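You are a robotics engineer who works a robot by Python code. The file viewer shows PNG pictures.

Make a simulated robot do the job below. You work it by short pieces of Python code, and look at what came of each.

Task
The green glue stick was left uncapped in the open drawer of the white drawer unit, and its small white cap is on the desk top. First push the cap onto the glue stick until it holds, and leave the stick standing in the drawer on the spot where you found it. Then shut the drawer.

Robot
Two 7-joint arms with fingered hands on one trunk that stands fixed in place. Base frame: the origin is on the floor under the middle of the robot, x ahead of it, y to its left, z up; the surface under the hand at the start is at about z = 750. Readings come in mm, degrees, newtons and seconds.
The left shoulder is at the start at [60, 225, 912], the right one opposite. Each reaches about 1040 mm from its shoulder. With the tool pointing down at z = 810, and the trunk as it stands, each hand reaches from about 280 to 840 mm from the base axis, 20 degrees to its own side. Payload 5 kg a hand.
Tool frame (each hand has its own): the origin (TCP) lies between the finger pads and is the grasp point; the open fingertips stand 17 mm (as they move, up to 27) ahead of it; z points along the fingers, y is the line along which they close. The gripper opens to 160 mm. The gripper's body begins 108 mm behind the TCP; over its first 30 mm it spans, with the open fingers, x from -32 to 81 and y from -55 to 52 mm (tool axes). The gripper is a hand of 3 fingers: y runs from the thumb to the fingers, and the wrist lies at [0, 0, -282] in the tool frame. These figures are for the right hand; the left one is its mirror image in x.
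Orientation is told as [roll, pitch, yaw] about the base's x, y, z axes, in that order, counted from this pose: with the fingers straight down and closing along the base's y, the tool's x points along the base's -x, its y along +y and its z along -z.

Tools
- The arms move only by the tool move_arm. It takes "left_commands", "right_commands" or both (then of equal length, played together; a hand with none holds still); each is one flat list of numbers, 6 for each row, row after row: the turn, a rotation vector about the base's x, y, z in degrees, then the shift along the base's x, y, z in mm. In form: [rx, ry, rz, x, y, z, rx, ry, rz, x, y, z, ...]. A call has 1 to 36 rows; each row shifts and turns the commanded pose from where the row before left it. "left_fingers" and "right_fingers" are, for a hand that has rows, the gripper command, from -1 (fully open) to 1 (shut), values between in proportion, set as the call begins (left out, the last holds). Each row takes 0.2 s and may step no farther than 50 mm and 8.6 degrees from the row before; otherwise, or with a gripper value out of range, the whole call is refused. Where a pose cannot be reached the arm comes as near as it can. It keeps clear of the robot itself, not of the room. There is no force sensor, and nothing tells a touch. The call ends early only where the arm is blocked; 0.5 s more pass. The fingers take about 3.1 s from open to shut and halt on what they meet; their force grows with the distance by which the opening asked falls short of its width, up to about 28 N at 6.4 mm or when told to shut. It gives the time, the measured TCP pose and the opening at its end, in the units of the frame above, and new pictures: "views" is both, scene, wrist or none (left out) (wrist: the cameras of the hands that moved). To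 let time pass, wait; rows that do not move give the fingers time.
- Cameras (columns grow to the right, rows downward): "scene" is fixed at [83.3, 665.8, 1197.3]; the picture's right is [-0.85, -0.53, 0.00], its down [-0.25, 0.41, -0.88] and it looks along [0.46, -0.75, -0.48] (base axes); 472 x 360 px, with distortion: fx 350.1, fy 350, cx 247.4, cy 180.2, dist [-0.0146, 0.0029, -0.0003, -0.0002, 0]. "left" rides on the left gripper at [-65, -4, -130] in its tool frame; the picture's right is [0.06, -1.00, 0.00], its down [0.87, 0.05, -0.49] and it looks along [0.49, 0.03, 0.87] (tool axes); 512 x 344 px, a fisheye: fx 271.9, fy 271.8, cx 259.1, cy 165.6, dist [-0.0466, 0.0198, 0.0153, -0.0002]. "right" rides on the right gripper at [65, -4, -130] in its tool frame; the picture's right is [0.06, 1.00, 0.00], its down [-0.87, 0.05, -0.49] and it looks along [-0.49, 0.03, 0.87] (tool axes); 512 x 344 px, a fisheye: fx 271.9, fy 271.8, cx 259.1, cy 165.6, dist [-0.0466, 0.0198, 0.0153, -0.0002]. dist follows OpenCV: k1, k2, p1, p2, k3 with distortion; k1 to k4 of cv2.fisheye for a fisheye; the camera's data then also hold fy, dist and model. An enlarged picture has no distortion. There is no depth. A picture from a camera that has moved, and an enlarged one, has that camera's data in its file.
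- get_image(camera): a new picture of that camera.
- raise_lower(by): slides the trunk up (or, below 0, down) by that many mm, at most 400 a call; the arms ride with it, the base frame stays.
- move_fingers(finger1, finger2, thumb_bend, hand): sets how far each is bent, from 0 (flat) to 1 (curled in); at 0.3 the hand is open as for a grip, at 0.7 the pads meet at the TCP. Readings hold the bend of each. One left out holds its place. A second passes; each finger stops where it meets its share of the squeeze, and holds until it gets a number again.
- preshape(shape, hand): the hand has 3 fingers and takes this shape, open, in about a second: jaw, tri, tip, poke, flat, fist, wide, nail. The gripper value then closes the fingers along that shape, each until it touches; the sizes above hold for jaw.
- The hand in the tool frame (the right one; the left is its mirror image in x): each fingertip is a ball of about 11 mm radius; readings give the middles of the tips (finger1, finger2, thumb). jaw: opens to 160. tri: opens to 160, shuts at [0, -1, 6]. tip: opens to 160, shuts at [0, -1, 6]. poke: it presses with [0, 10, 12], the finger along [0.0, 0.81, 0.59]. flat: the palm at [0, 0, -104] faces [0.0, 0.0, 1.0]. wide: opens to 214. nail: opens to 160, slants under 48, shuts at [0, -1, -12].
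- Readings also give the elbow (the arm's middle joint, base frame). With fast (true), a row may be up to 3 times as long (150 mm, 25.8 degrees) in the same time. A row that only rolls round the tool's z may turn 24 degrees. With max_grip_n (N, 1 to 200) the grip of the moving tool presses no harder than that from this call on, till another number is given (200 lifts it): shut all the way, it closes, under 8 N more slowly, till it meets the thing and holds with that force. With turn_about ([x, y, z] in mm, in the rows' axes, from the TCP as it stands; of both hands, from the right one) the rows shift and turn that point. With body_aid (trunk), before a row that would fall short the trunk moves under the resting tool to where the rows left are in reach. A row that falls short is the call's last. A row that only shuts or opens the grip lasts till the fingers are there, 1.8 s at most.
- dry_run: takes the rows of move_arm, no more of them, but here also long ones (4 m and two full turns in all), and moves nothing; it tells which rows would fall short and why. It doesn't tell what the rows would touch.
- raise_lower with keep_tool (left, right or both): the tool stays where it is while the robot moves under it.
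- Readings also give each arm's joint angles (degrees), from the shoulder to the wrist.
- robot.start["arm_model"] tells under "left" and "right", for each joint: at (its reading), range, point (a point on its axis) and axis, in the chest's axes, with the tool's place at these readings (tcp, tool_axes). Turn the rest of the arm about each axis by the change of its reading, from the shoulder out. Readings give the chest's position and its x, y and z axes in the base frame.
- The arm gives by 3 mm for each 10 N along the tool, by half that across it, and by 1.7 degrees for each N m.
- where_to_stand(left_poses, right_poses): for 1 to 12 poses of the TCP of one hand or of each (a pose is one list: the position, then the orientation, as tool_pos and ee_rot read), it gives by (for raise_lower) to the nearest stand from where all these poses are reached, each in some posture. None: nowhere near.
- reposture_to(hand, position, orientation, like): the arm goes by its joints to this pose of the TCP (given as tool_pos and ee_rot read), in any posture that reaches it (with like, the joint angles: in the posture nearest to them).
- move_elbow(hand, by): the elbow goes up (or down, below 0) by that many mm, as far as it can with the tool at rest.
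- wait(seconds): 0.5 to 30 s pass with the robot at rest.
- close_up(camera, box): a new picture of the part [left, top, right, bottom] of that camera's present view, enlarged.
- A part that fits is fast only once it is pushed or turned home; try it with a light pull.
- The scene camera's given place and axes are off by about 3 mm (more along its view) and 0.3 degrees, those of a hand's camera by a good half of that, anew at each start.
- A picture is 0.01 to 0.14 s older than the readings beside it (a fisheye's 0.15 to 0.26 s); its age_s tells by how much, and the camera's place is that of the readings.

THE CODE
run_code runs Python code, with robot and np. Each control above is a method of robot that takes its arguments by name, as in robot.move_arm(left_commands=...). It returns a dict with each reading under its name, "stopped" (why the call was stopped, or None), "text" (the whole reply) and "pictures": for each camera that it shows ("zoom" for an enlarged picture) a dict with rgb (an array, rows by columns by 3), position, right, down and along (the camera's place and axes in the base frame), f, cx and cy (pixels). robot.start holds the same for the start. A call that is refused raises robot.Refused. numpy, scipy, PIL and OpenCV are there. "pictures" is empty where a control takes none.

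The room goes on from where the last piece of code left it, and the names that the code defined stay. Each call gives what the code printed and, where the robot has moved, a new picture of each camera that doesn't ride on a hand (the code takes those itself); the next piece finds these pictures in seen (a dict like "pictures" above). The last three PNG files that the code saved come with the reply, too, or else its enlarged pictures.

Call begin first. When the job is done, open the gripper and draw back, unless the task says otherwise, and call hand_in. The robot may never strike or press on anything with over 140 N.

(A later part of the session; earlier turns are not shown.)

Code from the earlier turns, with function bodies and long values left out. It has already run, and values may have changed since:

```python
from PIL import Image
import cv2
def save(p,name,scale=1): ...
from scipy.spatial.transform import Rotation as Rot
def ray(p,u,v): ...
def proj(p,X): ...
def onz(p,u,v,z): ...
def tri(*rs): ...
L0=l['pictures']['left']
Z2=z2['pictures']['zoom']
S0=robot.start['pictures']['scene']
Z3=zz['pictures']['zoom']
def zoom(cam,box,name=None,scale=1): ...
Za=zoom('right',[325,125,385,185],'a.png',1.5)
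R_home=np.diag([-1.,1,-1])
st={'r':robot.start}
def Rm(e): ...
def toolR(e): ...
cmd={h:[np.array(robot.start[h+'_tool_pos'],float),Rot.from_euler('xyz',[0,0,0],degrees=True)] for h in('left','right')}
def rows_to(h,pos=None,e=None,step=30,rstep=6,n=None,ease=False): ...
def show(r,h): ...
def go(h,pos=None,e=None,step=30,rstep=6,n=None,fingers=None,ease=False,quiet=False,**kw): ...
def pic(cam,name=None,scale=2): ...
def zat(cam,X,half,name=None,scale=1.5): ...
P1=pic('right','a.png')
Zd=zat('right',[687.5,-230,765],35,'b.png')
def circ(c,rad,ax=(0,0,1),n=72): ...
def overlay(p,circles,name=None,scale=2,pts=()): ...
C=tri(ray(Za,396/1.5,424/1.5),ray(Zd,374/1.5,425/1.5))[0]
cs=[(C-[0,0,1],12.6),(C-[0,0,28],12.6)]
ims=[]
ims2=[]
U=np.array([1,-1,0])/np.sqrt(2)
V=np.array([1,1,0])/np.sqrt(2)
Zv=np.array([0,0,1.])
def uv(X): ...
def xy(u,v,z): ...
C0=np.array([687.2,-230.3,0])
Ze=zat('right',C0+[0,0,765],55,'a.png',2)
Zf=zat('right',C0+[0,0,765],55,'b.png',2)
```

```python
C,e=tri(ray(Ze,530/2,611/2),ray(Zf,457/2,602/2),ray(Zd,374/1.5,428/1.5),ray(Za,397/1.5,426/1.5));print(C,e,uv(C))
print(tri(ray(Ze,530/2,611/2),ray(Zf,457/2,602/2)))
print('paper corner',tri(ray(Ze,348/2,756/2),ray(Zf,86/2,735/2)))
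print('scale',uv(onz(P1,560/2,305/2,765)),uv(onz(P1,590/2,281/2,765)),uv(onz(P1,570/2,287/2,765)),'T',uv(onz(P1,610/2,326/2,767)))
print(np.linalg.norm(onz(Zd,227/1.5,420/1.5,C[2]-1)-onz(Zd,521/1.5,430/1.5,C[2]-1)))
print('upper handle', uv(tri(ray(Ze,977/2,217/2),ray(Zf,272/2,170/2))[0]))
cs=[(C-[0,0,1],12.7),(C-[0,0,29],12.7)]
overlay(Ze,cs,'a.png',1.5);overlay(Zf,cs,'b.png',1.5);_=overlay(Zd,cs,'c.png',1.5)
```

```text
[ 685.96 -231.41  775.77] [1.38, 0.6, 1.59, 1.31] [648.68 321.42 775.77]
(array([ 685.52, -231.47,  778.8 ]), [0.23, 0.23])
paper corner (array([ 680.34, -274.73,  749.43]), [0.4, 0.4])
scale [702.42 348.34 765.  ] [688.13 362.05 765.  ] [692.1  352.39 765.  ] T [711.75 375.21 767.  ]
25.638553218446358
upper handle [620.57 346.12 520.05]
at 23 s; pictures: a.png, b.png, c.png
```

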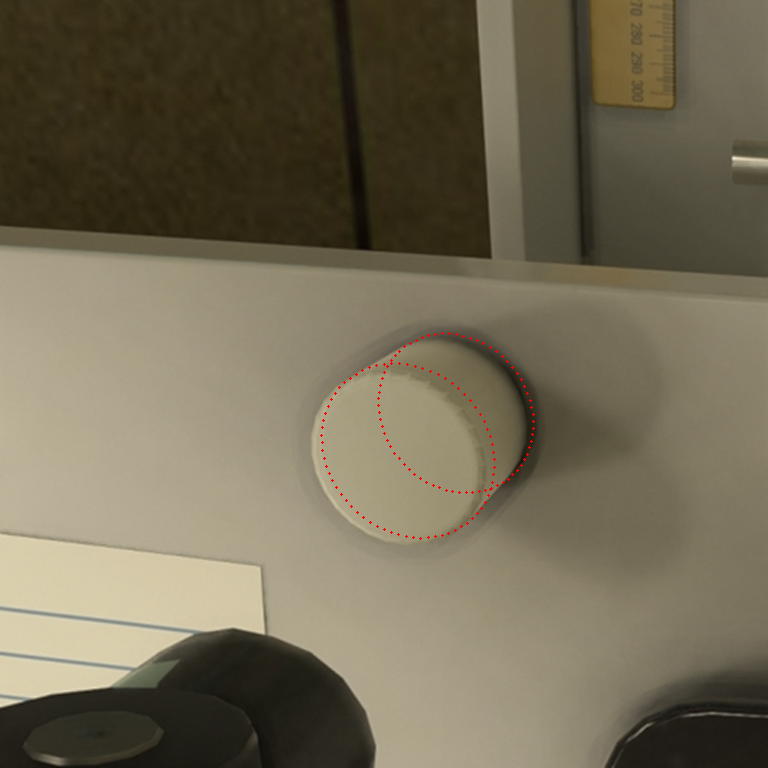

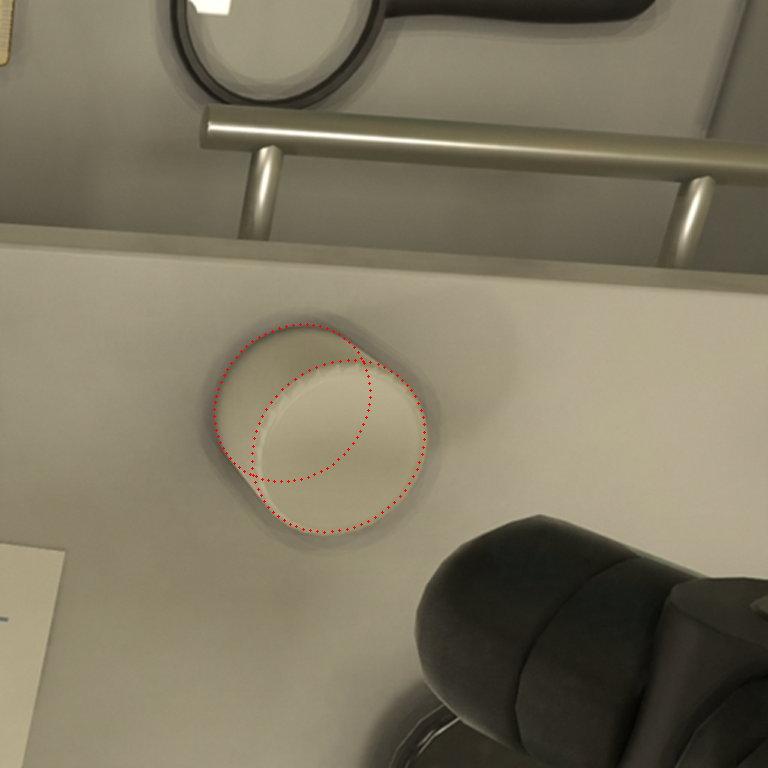

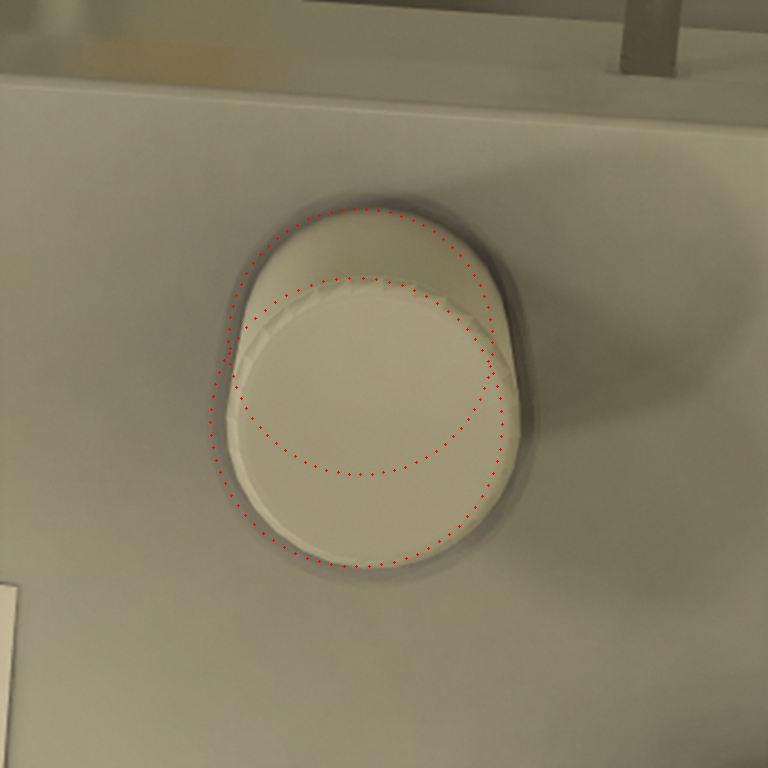

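```python
C0=np.array([685.8,-231.2,0])
G=C0-V*2.0
r=go('right',G+[0,0,830],fingers=0.4,step=15)
robot.wait(seconds=0.8)
r=go('right',G+[0,0,800],step=10)
print(r['right_fingertips'])
P=pic('right'); overlay(P,[(C0+[0,0,778],12.6),(C0+[0,0,749.5],12.6)],'a.png',2)
_=zat('scene',C0+[0,0,780],32,'b.png',2)
```

```text
right t 25.0 pos [683.5, -233.9, 830.6] rot [-0.2, 0.0, -44.9] w 48.3 stopped None
right t 26.8 pos [684.6, -235.0, 800.3] rot [-0.1, 0.0, -44.9] w 47.9 stopped None
[[15.7, 35.3, 6.0], [-15.2, 34.2, 6.1], [-0.6, -36.4, 4.7]]
at 27 s; pictures: scene, a.png, b.png
```

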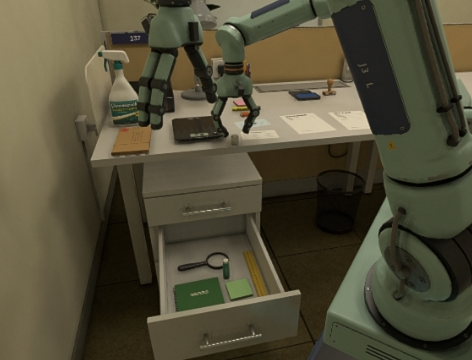

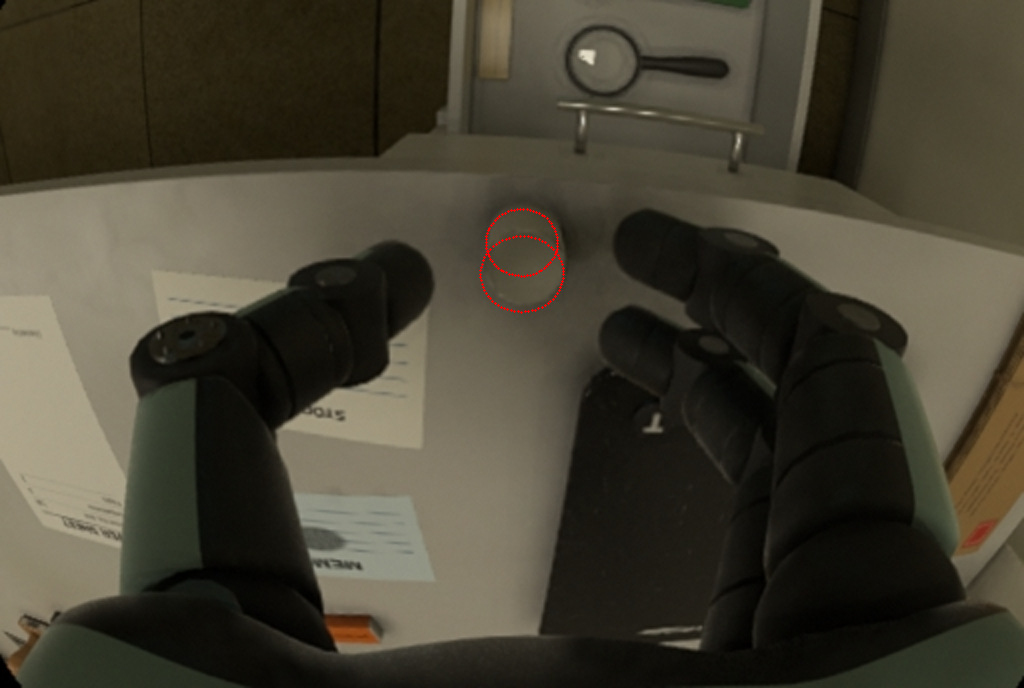

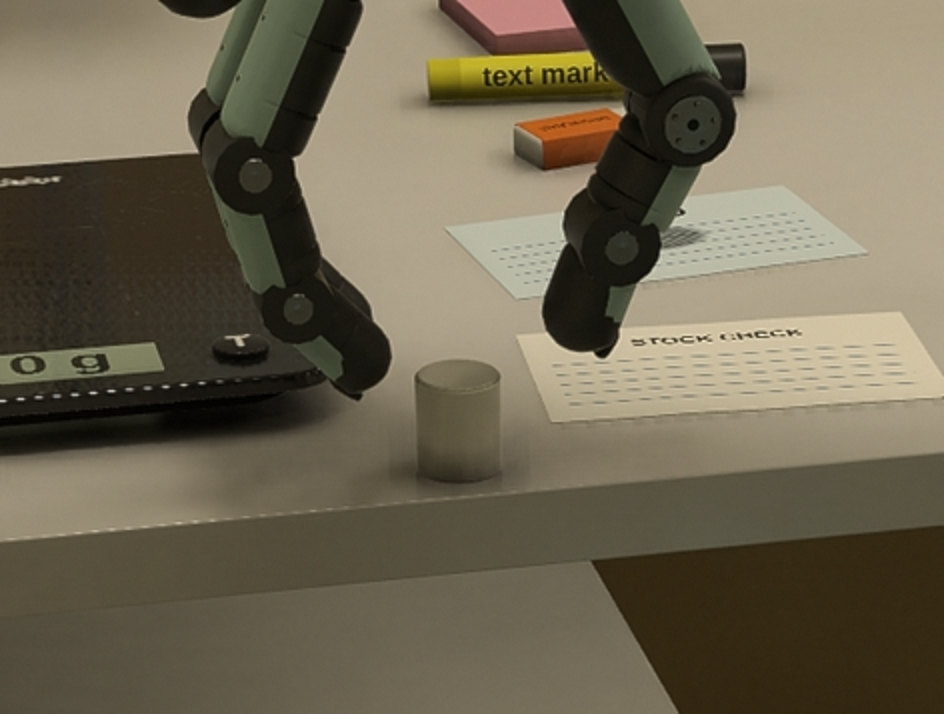

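```python
def settle(h,target,it=2,tol=0.5):
    r=st['r']
    for i in range(it):
        err=np.array(target)-np.array(r[h+'_tool_pos'])
        if np.linalg.norm(err)<tol: break
        r=go(h,cmd[h][0]+err,n=2)
    return r
r=go('right',G+[0,1.5,773.5],step=7)
r=settle('right',G+[0,0,773.5],1,0.8)
P=zat('right',C0+[0,0,770],80); overlay(P,[(C0+[0,0,778],12.6),(C0+[0,0,749.5],12.6)],'a.png',2,
   pts=[np.array(r['right_tool_pos'])+toolR(r['right_ee_rot'])@np.array(t) for t in r['right_fingertips']])
_=zat('scene',C0+[0,0,780],32,'b.png',2)
```

```text
right t 28.1 pos [682.8, -231.6, 773.5] rot [-0.2, 0.1, -45.0] w 47.9 stopped None
right t 28.8 pos [685.3, -232.8, 773.8] rot [0.0, 0.1, -44.8] w 47.9 stopped None
at 29 s; pictures: scene, a.png, b.png
```

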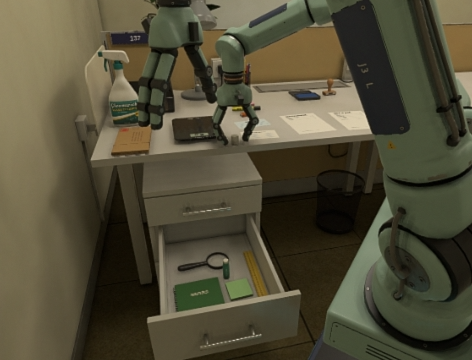

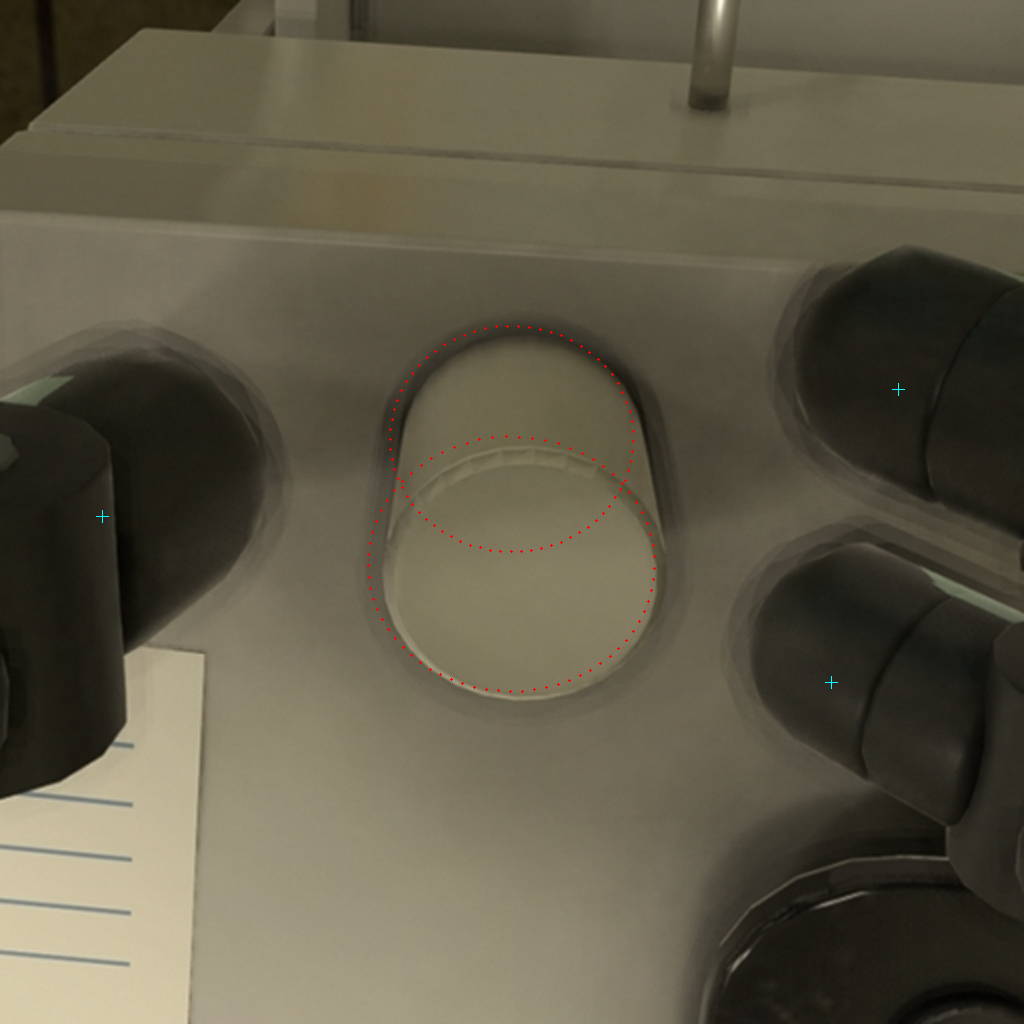

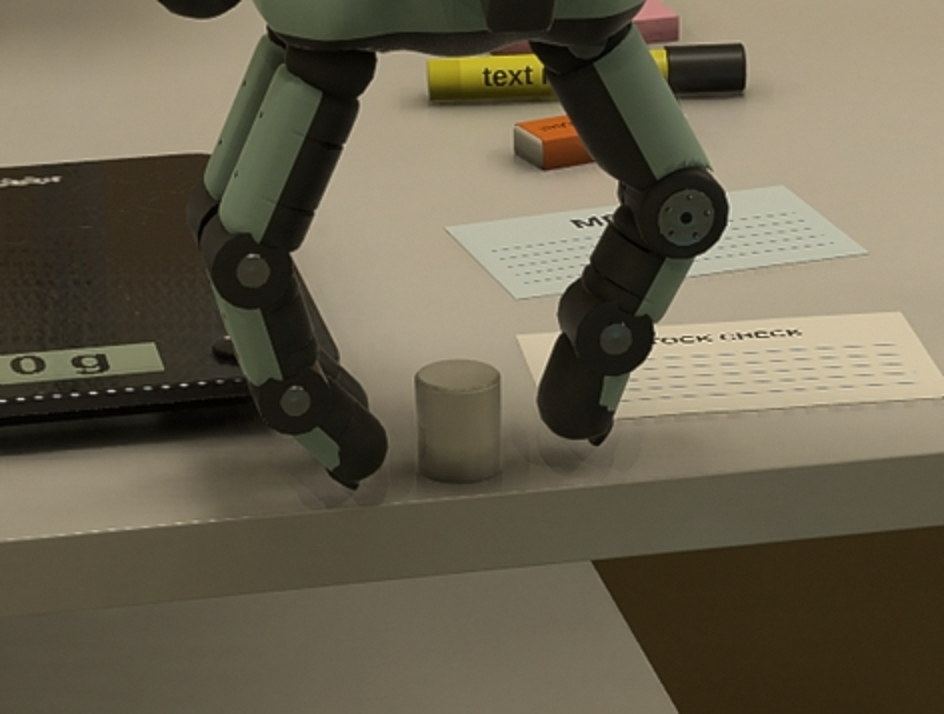

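```python
Pbefore=P
r=go('right',n=1,fingers=1,max_grip_n=7)
r=robot.wait(seconds=1.5); st['r']=r; show(r,'right'); print(r['right_fingertips'],r['right_bend'])
P=zat('right',C0+[0,0,770],80); overlay(P,[(C0+[0,0,778],12.6),(C0+[0,0,749.5],12.6)],'a.png',2,
   pts=[np.array(r['right_tool_pos'])+toolR(r['right_ee_rot'])@np.array(t) for t in r['right_fingertips']])
_=zat('scene',C0+[0,0,780],32,'b.png',2)
```

```text
right t 30.5 pos [685.1, -232.7, 773.9] rot [0.0, 0.1, -44.8] w 16.4 stopped None
right t 32.0 pos [685.1, -232.7, 773.8] rot [0.0, 0.1, -44.8] w 16.7 stopped None
[[14.3, 14.6, 5.3], [-15.1, 19.6, 5.4], [0.3, -20.8, 4.3]] [0.69, 0.65, 0.65]
at 32 s; pictures: scene, a.png, b.png
```

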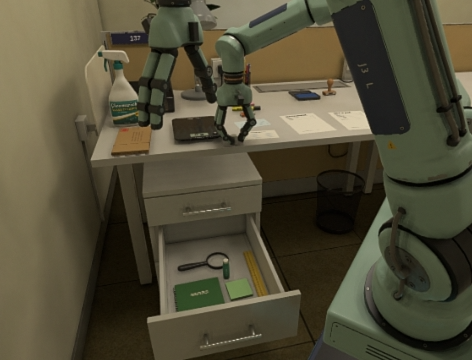

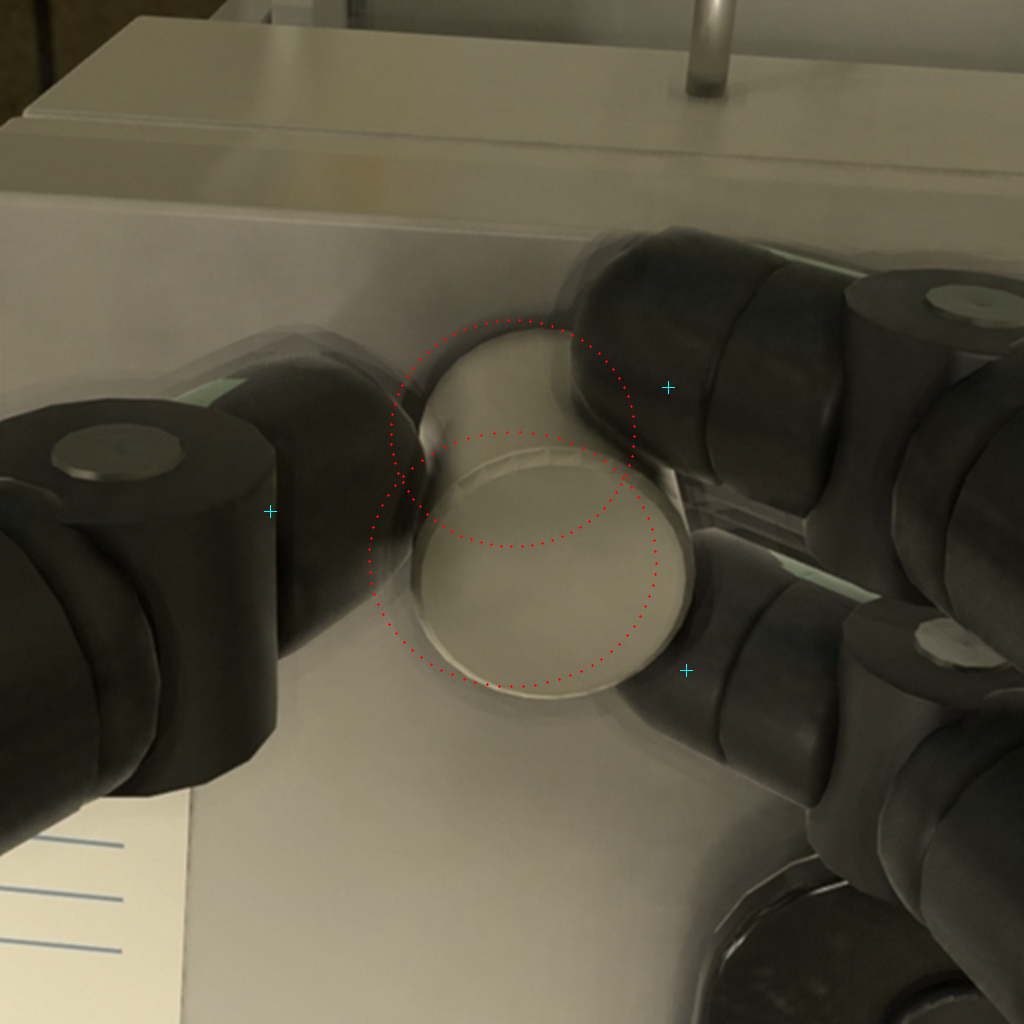

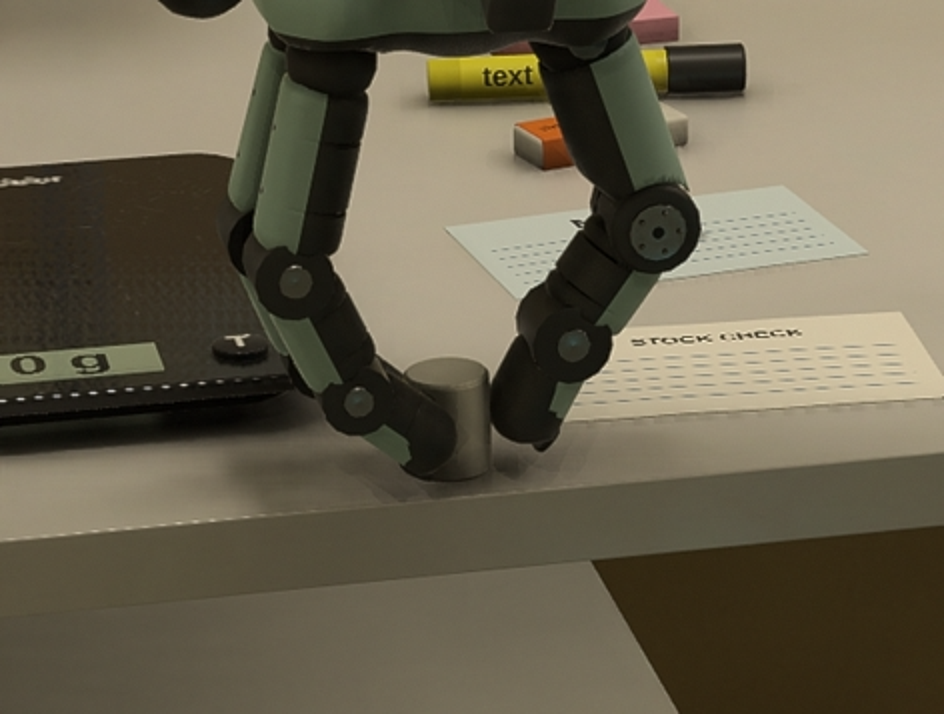

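```python
r=go('right',n=3,fingers=0.58)
r=go('right',cmd['right'][0]+U*2.3-V*0.5+[0,0,0.3],n=3)
r=go('right',n=1,fingers=1,max_grip_n=7)
r=robot.wait(seconds=1.0); st['r']=r; show(r,'right'); print(r['right_fingertips'],r['right_bend'])
P=zat('right',C0+[0,0,770],80); overlay(P,[],'a.png',2,
   pts=[np.array(r['right_tool_pos'])+toolR(r['right_ee_rot'])@np.array(t) for t in r['right_fingertips']])
_=zat('scene',C0+[0,0,780],32,'b.png',2)
```

```text
right t 33.8 pos [685.1, -232.7, 773.8] rot [0.0, 0.1, -44.8] w 33.2 stopped None
right t 34.6 pos [687.3, -234.4, 775.2] rot [0.0, 0.1, -44.8] w 33.2 stopped None
right t 35.8 pos [687.4, -234.5, 775.0] rot [0.0, 0.1, -44.8] w 18.7 stopped None
right t 36.8 pos [687.4, -234.5, 775.0] rot [0.0, 0.1, -44.8] w 15.3 stopped None
[[15.0, 14.8, 6.3], [-15.1, 17.8, 5.9], [-0.2, -19.2, 3.5]] [0.68, 0.67, 0.66]
at 37 s; pictures: scene, a.png, b.png
```

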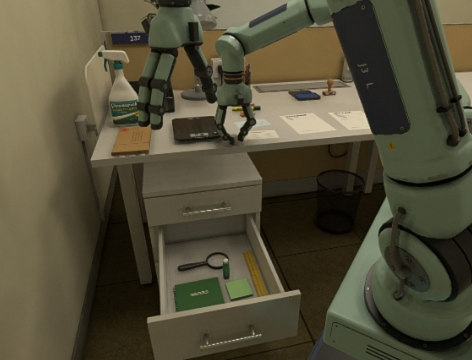

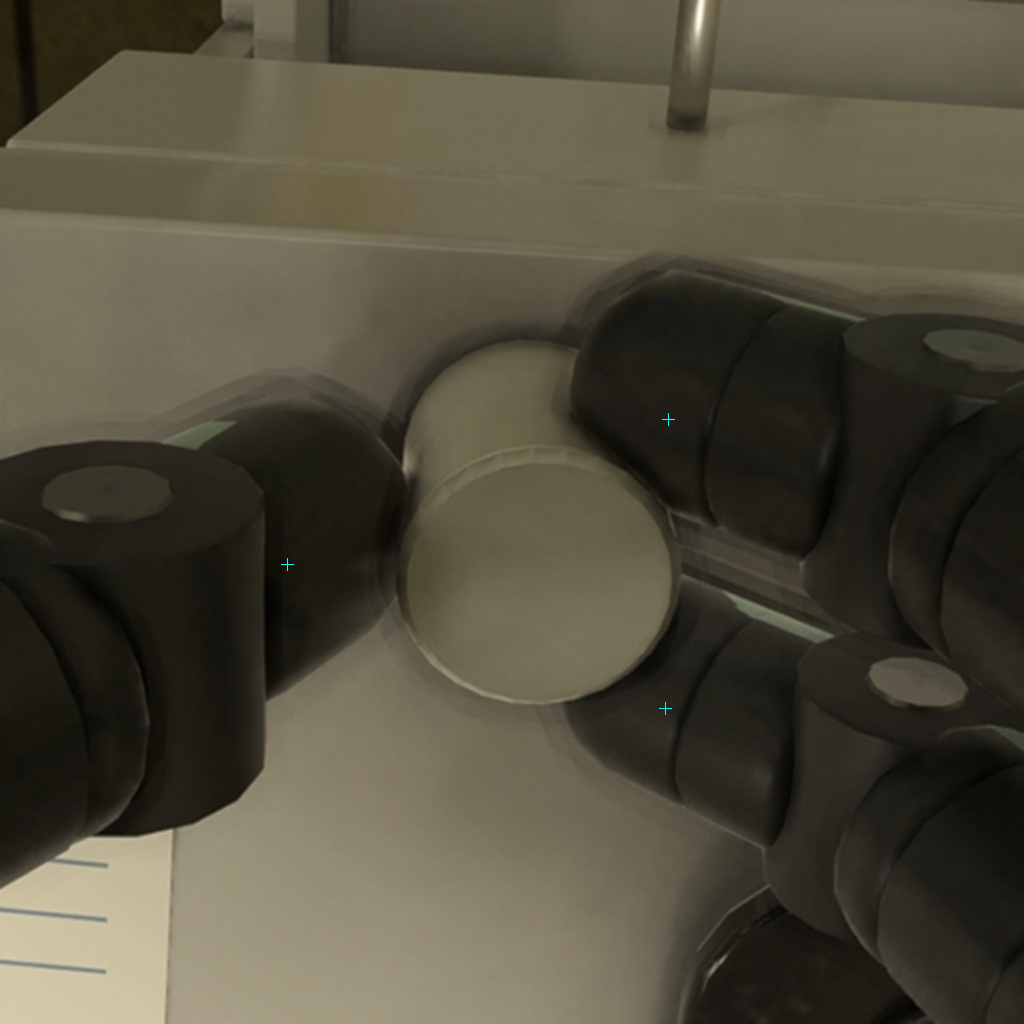

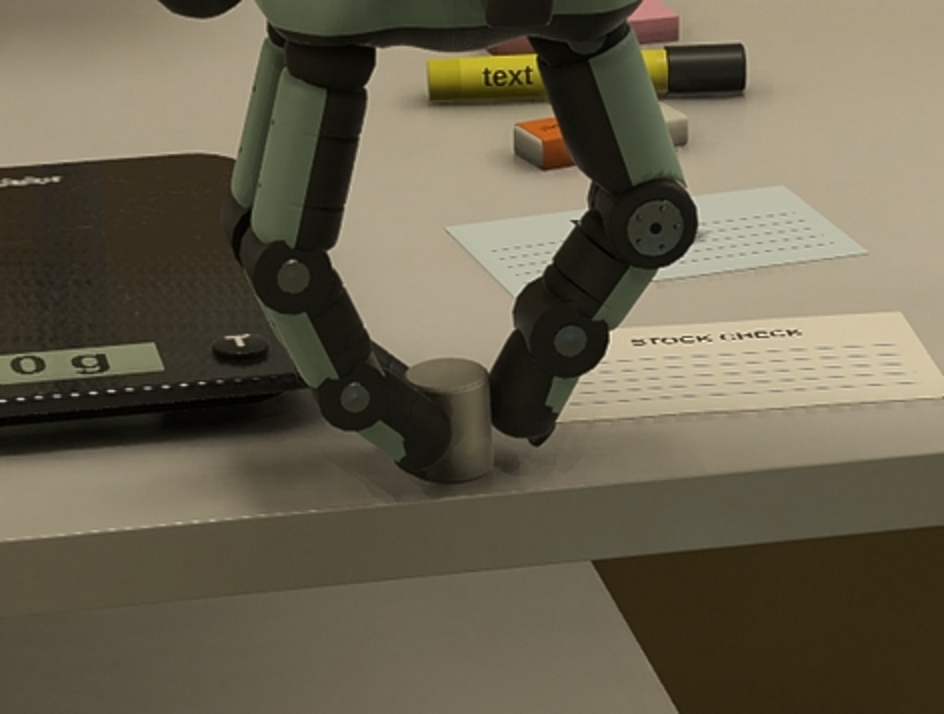

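```python
r=go('right',n=3,fingers=1,max_grip_n=18)
r=robot.wait(seconds=1.5); st['r']=r; show(r,'right'); print(r['right_fingertips'],r['right_bend'])
a=zat('scene',C0+[0,0,770],30)
r=go('right',cmd['right'][0]+[0,0,25],step=6); print(r['right_fingertips'],r['right_bend'])
P=zat('right',C0+[0,0,795],80); overlay(P,[],'a.png',2)
b=zat('scene',C0+[0,0,795],30)
Image.fromarray(cv2.resize(np.hstack([a['rgb'],b['rgb']]),None,fx=1.7,fy=1.7,interpolation=cv2.INTER_CUBIC)).save('b.png')
```

```text
right t 37.8 pos [687.4, -234.5, 775.0] rot [0.0, 0.1, -44.8] w 15.1 stopped None
right t 39.3 pos [687.4, -234.5, 775.0] rot [0.0, 0.1, -44.8] w 14.2 stopped None
[[15.1, 14.0, 4.7], [-15.0, 16.6, 6.4], [-0.8, -17.8, 3.6]] [0.69, 0.67, 0.66]
right t 40.7 pos [688.0, -235.1, 799.1] rot [0.1, 0.0, -44.8] w 14.2 stopped None
[[15.1, 14.0, 4.7], [-15.0, 16.6, 6.4], [-0.8, -17.8, 3.6]] [0.69, 0.67, 0.66]
at 41 s; pictures: scene, a.png, b.png
```

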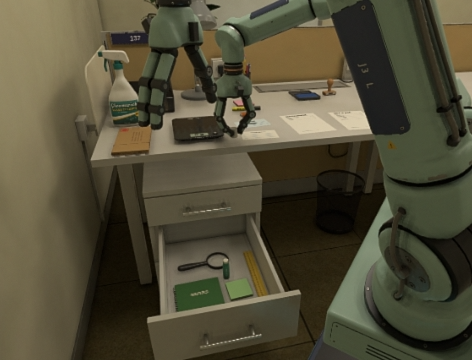

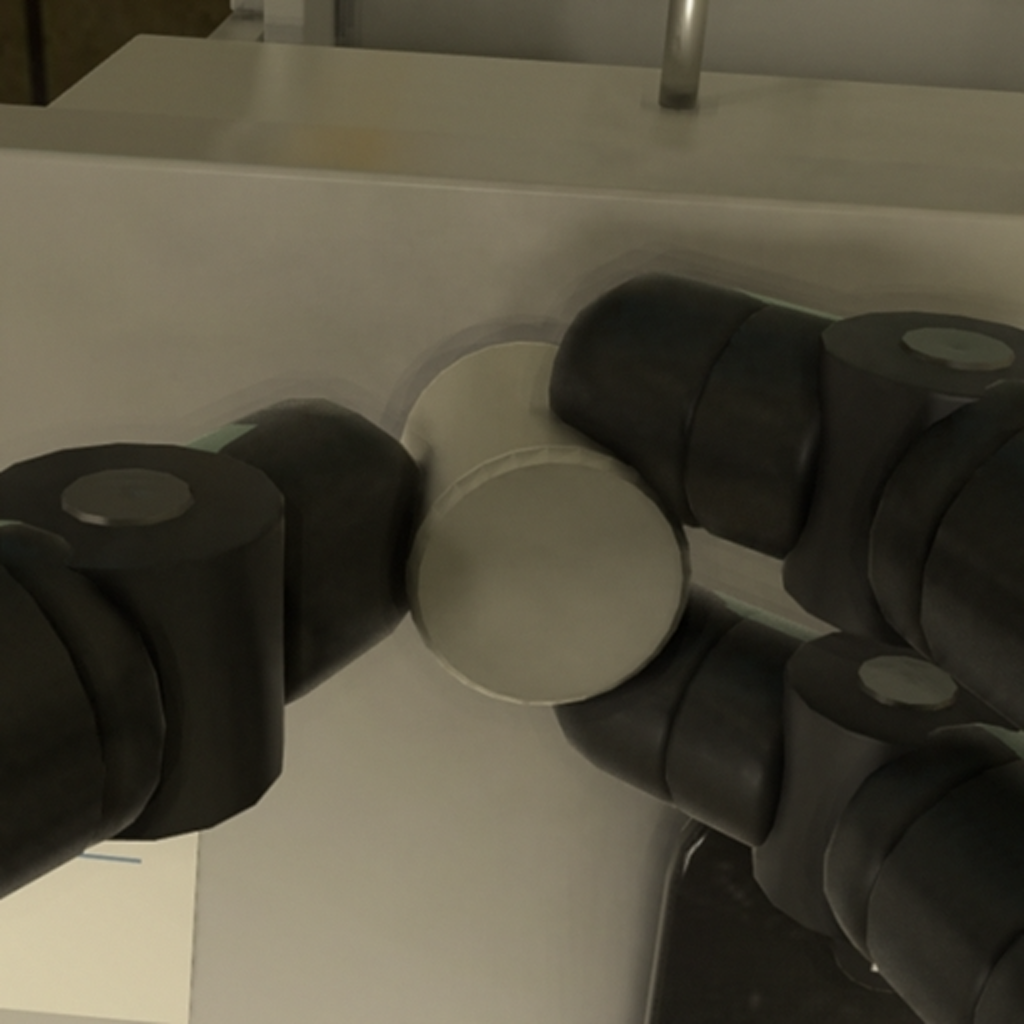

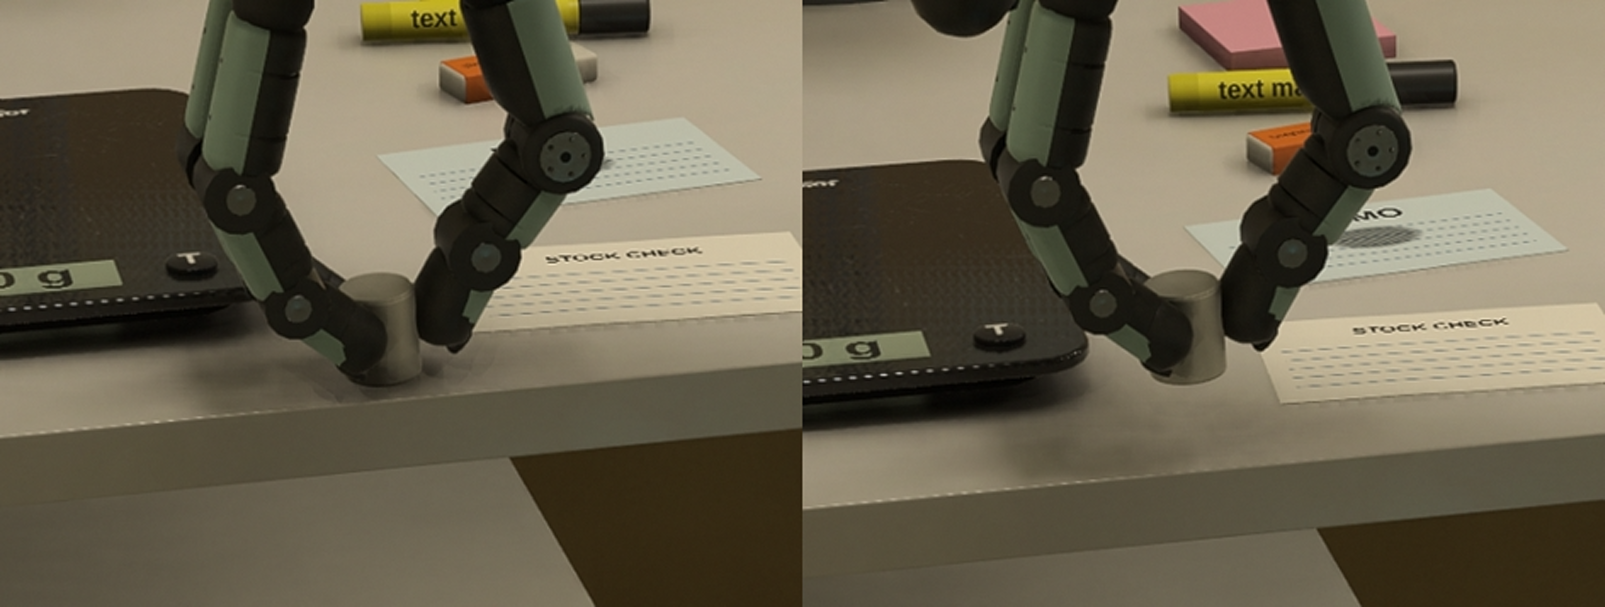

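```python
from scipy.optimize import least_squares
from scipy.ndimage import map_coordinates, gaussian_filter
def projN(p,X):
    X=np.asarray(X,float)-p['position']
    c=np.stack([X@p['right'],X@p['down'],X@p['along']],-1)
    return np.stack([p['f']*c[...,0]/c[...,2]+p['cx'],p['f']*c[...,1]/c[...,2]+p['cy']],-1)
def ring(c,rad,ax,ang):
    # angle 0 = toward -U, 90 = toward +V
    ax=np.array(ax,float);ax/=np.linalg.norm(ax)
    a=-U-ax*(-U@ax);a/=np.linalg.norm(a);b=np.cross(a,ax)
    t=np.radians(np.asarray(ang,float))
    return np.array(c)+rad*(np.outer(np.cos(t),a)+np.outer(np.sin(t),b))
def edges(p,c,rad,ax,ang,w=6,sign=0):
    g=gaussian_filter(p['rgb'].astype(float),(1,1,0))
    q=projN(p,ring(c,rad,ax,ang)); q2=projN(p,ring(c,rad,ax,np.array(ang)+.5)); q0=projN(p,c)
    t=q2-q; n=np.stack([t[:,1],-t[:,0]],1); n/=np.linalg.norm(n,axis=1)[:,None]
    n*=np.sign(((q-q0)*n).sum(1))[:,None]
    s=np.arange(-w,w+.01,.25); out=[]
    for a,b in zip(q,n):
        P_=a+np.outer(s,b)
        pr=np.stack([map_coordinates(g[...,k],[P_[:,1],P_[:,0]],order=3,prefilter=False,mode='nearest') for k in range(3)],1)
        d=np.gradient(pr,axis=0)
        m=np.linalg.norm(d,axis=1) if sign==0 else sign*d.sum(1)
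        out.append(P_[np.argmax(m)])
    return np.array(out),n
def fit(model,x0,its=(8,4,3)):
    # model(x) -> list of (pic,c,rad,ax,ang,sign)
    x=np.array(x0,float)
    for w in its:
        E=[edges(p,c,ra,ax,an,w,sg) for p,c,ra,ax,an,sg in model(x)]
        def res(x):
            return np.concatenate([((projN(p,ring(c,ra,ax,an))-e)*n).sum(1) for (p,c,ra,ax,an,sg),(e,n) in zip(model(x),E)])
        s=least_squares(res,x,loss='soft_l1',f_scale=.5); x=s.x
    return x,np.median(np.abs(s.fun))
def showfit(p,items,name=None,scale=2):
    im=cv2.resize(p['rgb'],None,fx=scale,fy=scale,interpolation=cv2.INTER_CUBIC).copy()
    for pp,c,ra,ax,an,sg in items:
        if pp is not p: continue
        for q in (projN(p,ring(c,ra,ax,an))+.5)*scale-.5:
            cv2.circle(im,(int(round(q[0])),int(round(q[1]))),1,(255,0,0),-1)
    if name: Image.fromarray(im).save(name)
    return im
A=np.arange
def m0(x):
    c=x[:3];ra=x[3];h=x[4]
    return [(Ze,c,ra,Zv,A(110,290,5),0),(Ze,c-Zv*h,ra,Zv,A(-30,110,5),-1),(Zf,c,ra,Zv,A(60,240,5),0),(Zf,c-Zv*h,ra,Zv,A(-120,20,5),-1)]
x0,e=fit(m0,[685.5,-231.5,777.8,12.6,28.3]);print(x0,e)
RC,HC=x0[3],x0[4]
def m1(x,p=Pbefore):
    c=x[:3];ax=Zv+U*x[3]+V*x[4];ax=ax/np.linalg.norm(ax)
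    return [(p,c,RC,ax,A(95,266,5),0),(p,c-ax*HC,RC,ax,A(-75,15,3),-1)]
x1,e=fit(m1,[686.9,-231.3,777.8,0,0]);print(x1,np.degrees(x1[3:]),e)
Ph=P
x2,e=fit(lambda x:m1(x,Ph),list(onz(Ph,550/2,573/2,802.5))+[0,0.06]);print(x2,np.degrees(x2[3:]),e)
showfit(Ze,m0(x0),'a.png',1.5);showfit(Pbefore,m1(x1),'b.png');_=showfit(Ph,m1(x2,Ph),'c.png')
```

```text
[ 685.44 -231.86  778.76   12.27   28.61] 0.7325278372954538
[ 689.02 -232.9   774.9     0.05    0.01] [2.68 0.58] 0.4804822359171728
[ 691.33 -230.85  799.81    0.08    0.1 ] [4.33 5.54] 0.38869293228217616
at 41 s; pictures: a.png, b.png, c.png
```

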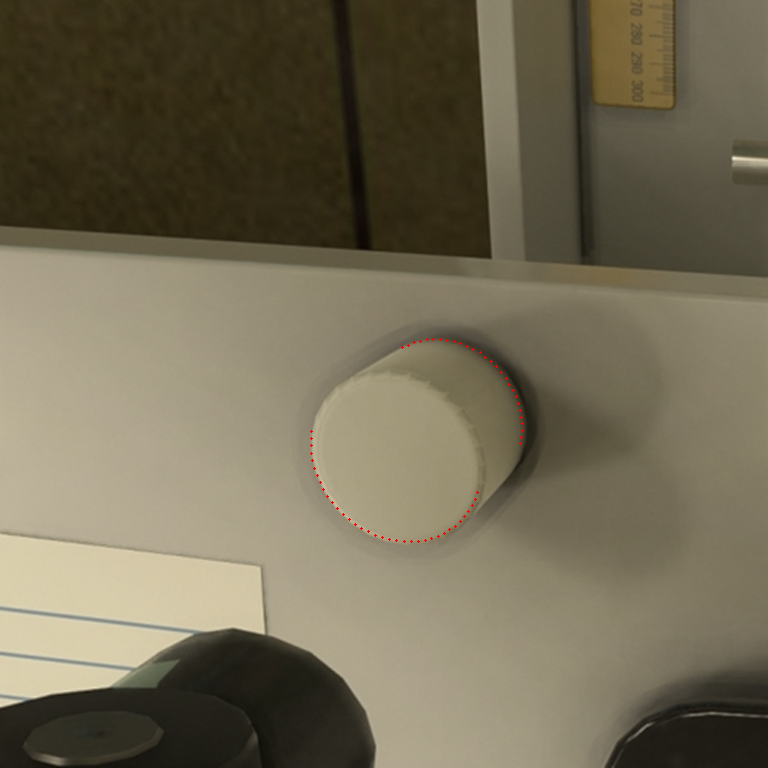

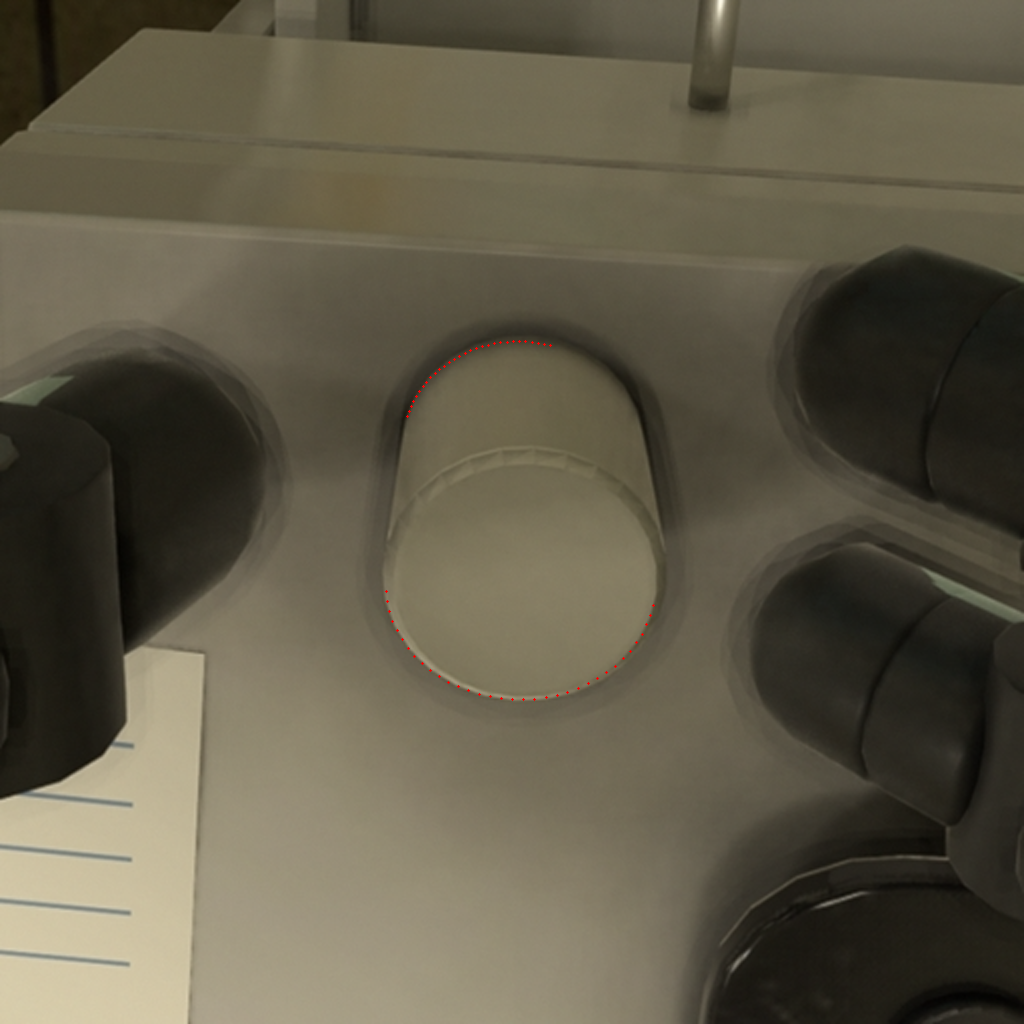

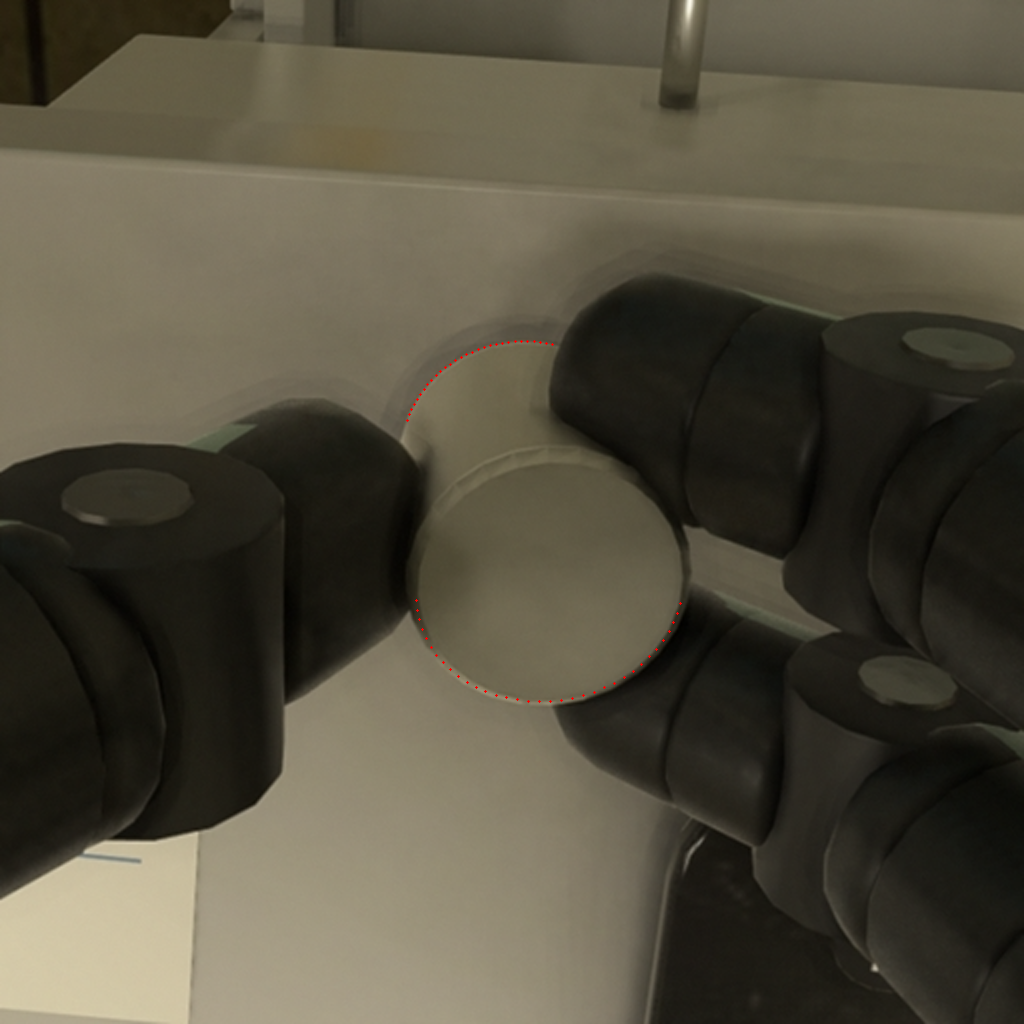

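```python
print('wall foot',[uv(onz(S0,a/2.5,b/2.5,0)) for a,b in [(215,880),(255,640),(280,490)]])
print('wall foot L',[uv(onz(L0,a/2,b/2,0)) for a,b in [(322,2),(250,100),(190,225)]])
print('drawer side top',uv(onz(Z3,92/2,413/2,435)),uv(onz(Z3,380/2,0,435)),uv(onz(Z3,468/2,757/2,435)),uv(onz(Z3,975/2,272/2,435)))
def Lrot(yaw,tilt):
    return Rot.from_euler('xyz',[0,tilt,yaw],degrees=True)
Rl=Lrot(55,30); print(Rl.as_matrix()@R_home)
TL=xy(460,570,520)
camL=TL+(Rl.as_matrix()@R_home)@np.array([-65,-4,-130]); print(uv(camL), uv(TL+(Rl.as_matrix()@R_home)@np.array([0,0,-282])))
print(robot.where_to_stand(left_poses=[list(TL)+[0,30,55]],right_poses=[[630,-76,385,0,0,-45]])['text'])
rows,_,_=rows_to('left',xy(430,570,950),Rl,n=1)
print(robot.dry_run(left_commands=[float(x) for x in rows[0]]+[0,0,0]+[float(x) for x in TL+[0,0,120]-xy(430,570,950)])['text'])
```

```text
wall foot [array([544.34, 931.26,   0.  ]), array([1102.58,  940.71,    0.  ]), array([1712.88,  951.8 ,    0.  ])]
wall foot L [array([172.43, 937.01,   0.  ]), array([-97.1 , 947.85,   0.  ]), array([-457.41,  928.89,    0.  ])]
drawer side top [262.14 606.57 435.  ] [518.98 607.63 435.  ] [267.77 258.8  435.  ] [669.8 256.4 435. ]
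[[-0.5  -0.82 -0.29]
 [-0.71  0.57 -0.41]
 [ 0.5  -0.   -0.87]]
[442.88 690.14 600.08] [435.52 708.86 764.22]
by: None
left hand would fall short: row 1, 2 (row 1: joint 6 at its end (1 is at the shoulder); short by 30.0 mm and 11.0 degrees; another posture of the arm reaches the last pose; with body_aid the robot looks for a place from which the rows are in reach)
left fingertips at the last pose, as now bent (base frame): [[660.0, 137.0, 628.0], [645.0, 116.0, 643.0], [802.0, 22.0, 636.0]]
at 41 s; pictures: scene
```

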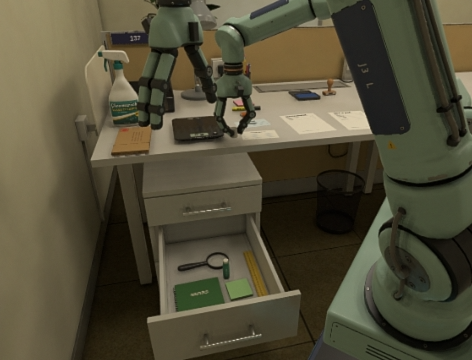

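```python
def campose(az,el,D,tilt,tgt=np.array([630,-76,385.])):
    d=np.array([np.cos(np.radians(az))*np.cos(np.radians(el)),np.sin(np.radians(az))*np.cos(np.radians(el)),np.sin(np.radians(el))])
    cam=tgt+D*d; Rr=Lrot(az,tilt); M=Rr.as_matrix()@R_home
    return cam-M@np.array([-65,-4,-130]),Rr
for az in (55,70,85):
  for tilt,el,D in ((10,38,400),(20,35,390),(30,32,380)):
    T,Rr=campose(az,el,D,tilt)
    print(az,tilt,T,uv(T),robot.where_to_stand(left_poses=[list(T)+[0,tilt,az]],right_poses=[[630,-76,385,0,0,-45]])['text'])
```

```text
55 10 [757.85 113.57 514.53] [455.58 616.19 514.53] by: None
55 20 [749.43 101.53 508.77] [458.13 601.72 508.77] by: None
55 30 [741.99  90.92 506.29] [460.38 588.96 506.29] by: None
70 10 [704.43 140.2  514.53] [398.97 597.24 514.53] by: -100.0
70 20 [699.41 126.39 508.77] [405.18 583.93 508.77] by: -100.0
70 30 [694.98 114.21 506.29] [410.66 572.18 506.29] by: -100.0
85 10 [645.94 152.1  514.53] [349.2  564.3  514.53] by: -100.0
85 20 [644.66 137.46 508.77] [358.64 553.04 508.77] by: -100.0
85 30 [643.53 124.55 506.29] [366.97 543.12 506.29] by: -100.0
at 41 s; pictures: scene
```

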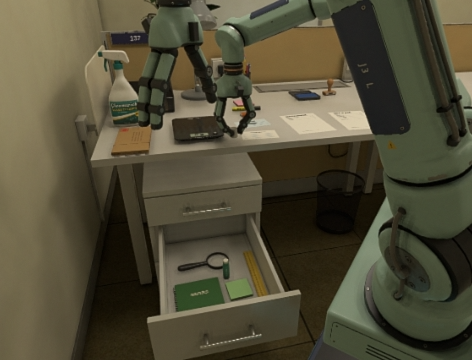

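```python
def dry(h,*targets):
    sv=[cmd[h][0].copy(),cmd[h][1]]; rows=[]
    for p,e in targets:
        rw,p1,r1=rows_to(h,p,e,n=1); rows+=rw; cmd[h]=[p1,r1]
    cmd[h]=sv
    t=robot.dry_run(**{h+'_commands':[float(x) for rw in rows for x in rw]})['text']; print(t); return t
t=dry('left',([660,200,930],[0,10,70]),([690,150,800],[0,20,70]),([699,126,690],[0,20,70]))
if 'every row' in t:
    r=go('left',[660,200,930],[0,10,70],fingers=-0.3)
    r=go('right',cmd['right'][0]+[0,0,50],step=15,ease=True)
    r=go('right',[615,-90,850],step=20,ease=True)
    print(r['text'])
    _=pic('left','a.png')
```

```text
every row is in reach
left fingertips at the last pose, as now bent (base frame): [[618.0, 167.0, 680.0], [608.0, 141.0, 690.0], [785.0, 92.0, 686.0]]
left t 43.5 pos [660.5, 200.3, 931.2] rot [0.1, 9.9, 70.1] w 100.7 stopped None
right t 45.5 pos [687.4, -236.2, 848.8] rot [0.1, 0.0, -44.8] w 14.2 stopped None
right t 48.3 pos [615.3, -90.4, 849.2] rot [-0.1, 0.0, -45.0] w 14.2 stopped None
t: 48.3
left_tool_pos: [660.8, 200.3, 930.8]
left_ee_rot: [0.1, 9.9, 70.0]
left_grip_width: 100.7
left_shape: jaw
left_bend: [0.44, 0.44, 0.46]
left_fingertips: [[-15.4, 62.2, 6.4], [15.7, 62.2, 6.9], [0.9, -63.5, 4.7]]
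left_joint angles: [-18.2, 37.1, -19.8, 63.1, -31.2, 103.2, 130.0]
left_elbow: [321.2, 259.0, 1219.0]
right_tool_pos: [615.3, -90.4, 849.2]
right_ee_rot: [-0.1, 0.0, -45.0]
right_grip_width: 14.2
right_shape: jaw
right_bend: [0.69, 0.68, 0.66]
right_fingertips: [[15.1, 14.0, 4.7], [-15.0, 16.6, 6.4], [-0.8, -17.8, 3.6]]
right_joint angles: [-16.9, 35.7, 4.7, 84.6, -46.4, 81.7, -37.4]
right_elbow: [310.6, -253.1, 1223.1]
right joints allow a turn about the tool's z of: [320.0, -140.0]
trunk travel left (down, up): [-300.0, 290.0]
chest position: [0.4, 0.0, 911.5]
chest axes: [[1.0, 0.0, -0.0002], [0.0, 1.0, -0.0001], [0.0002, 0.0001, 1.0]]
at 48 s; pictures: scene, a.png
```

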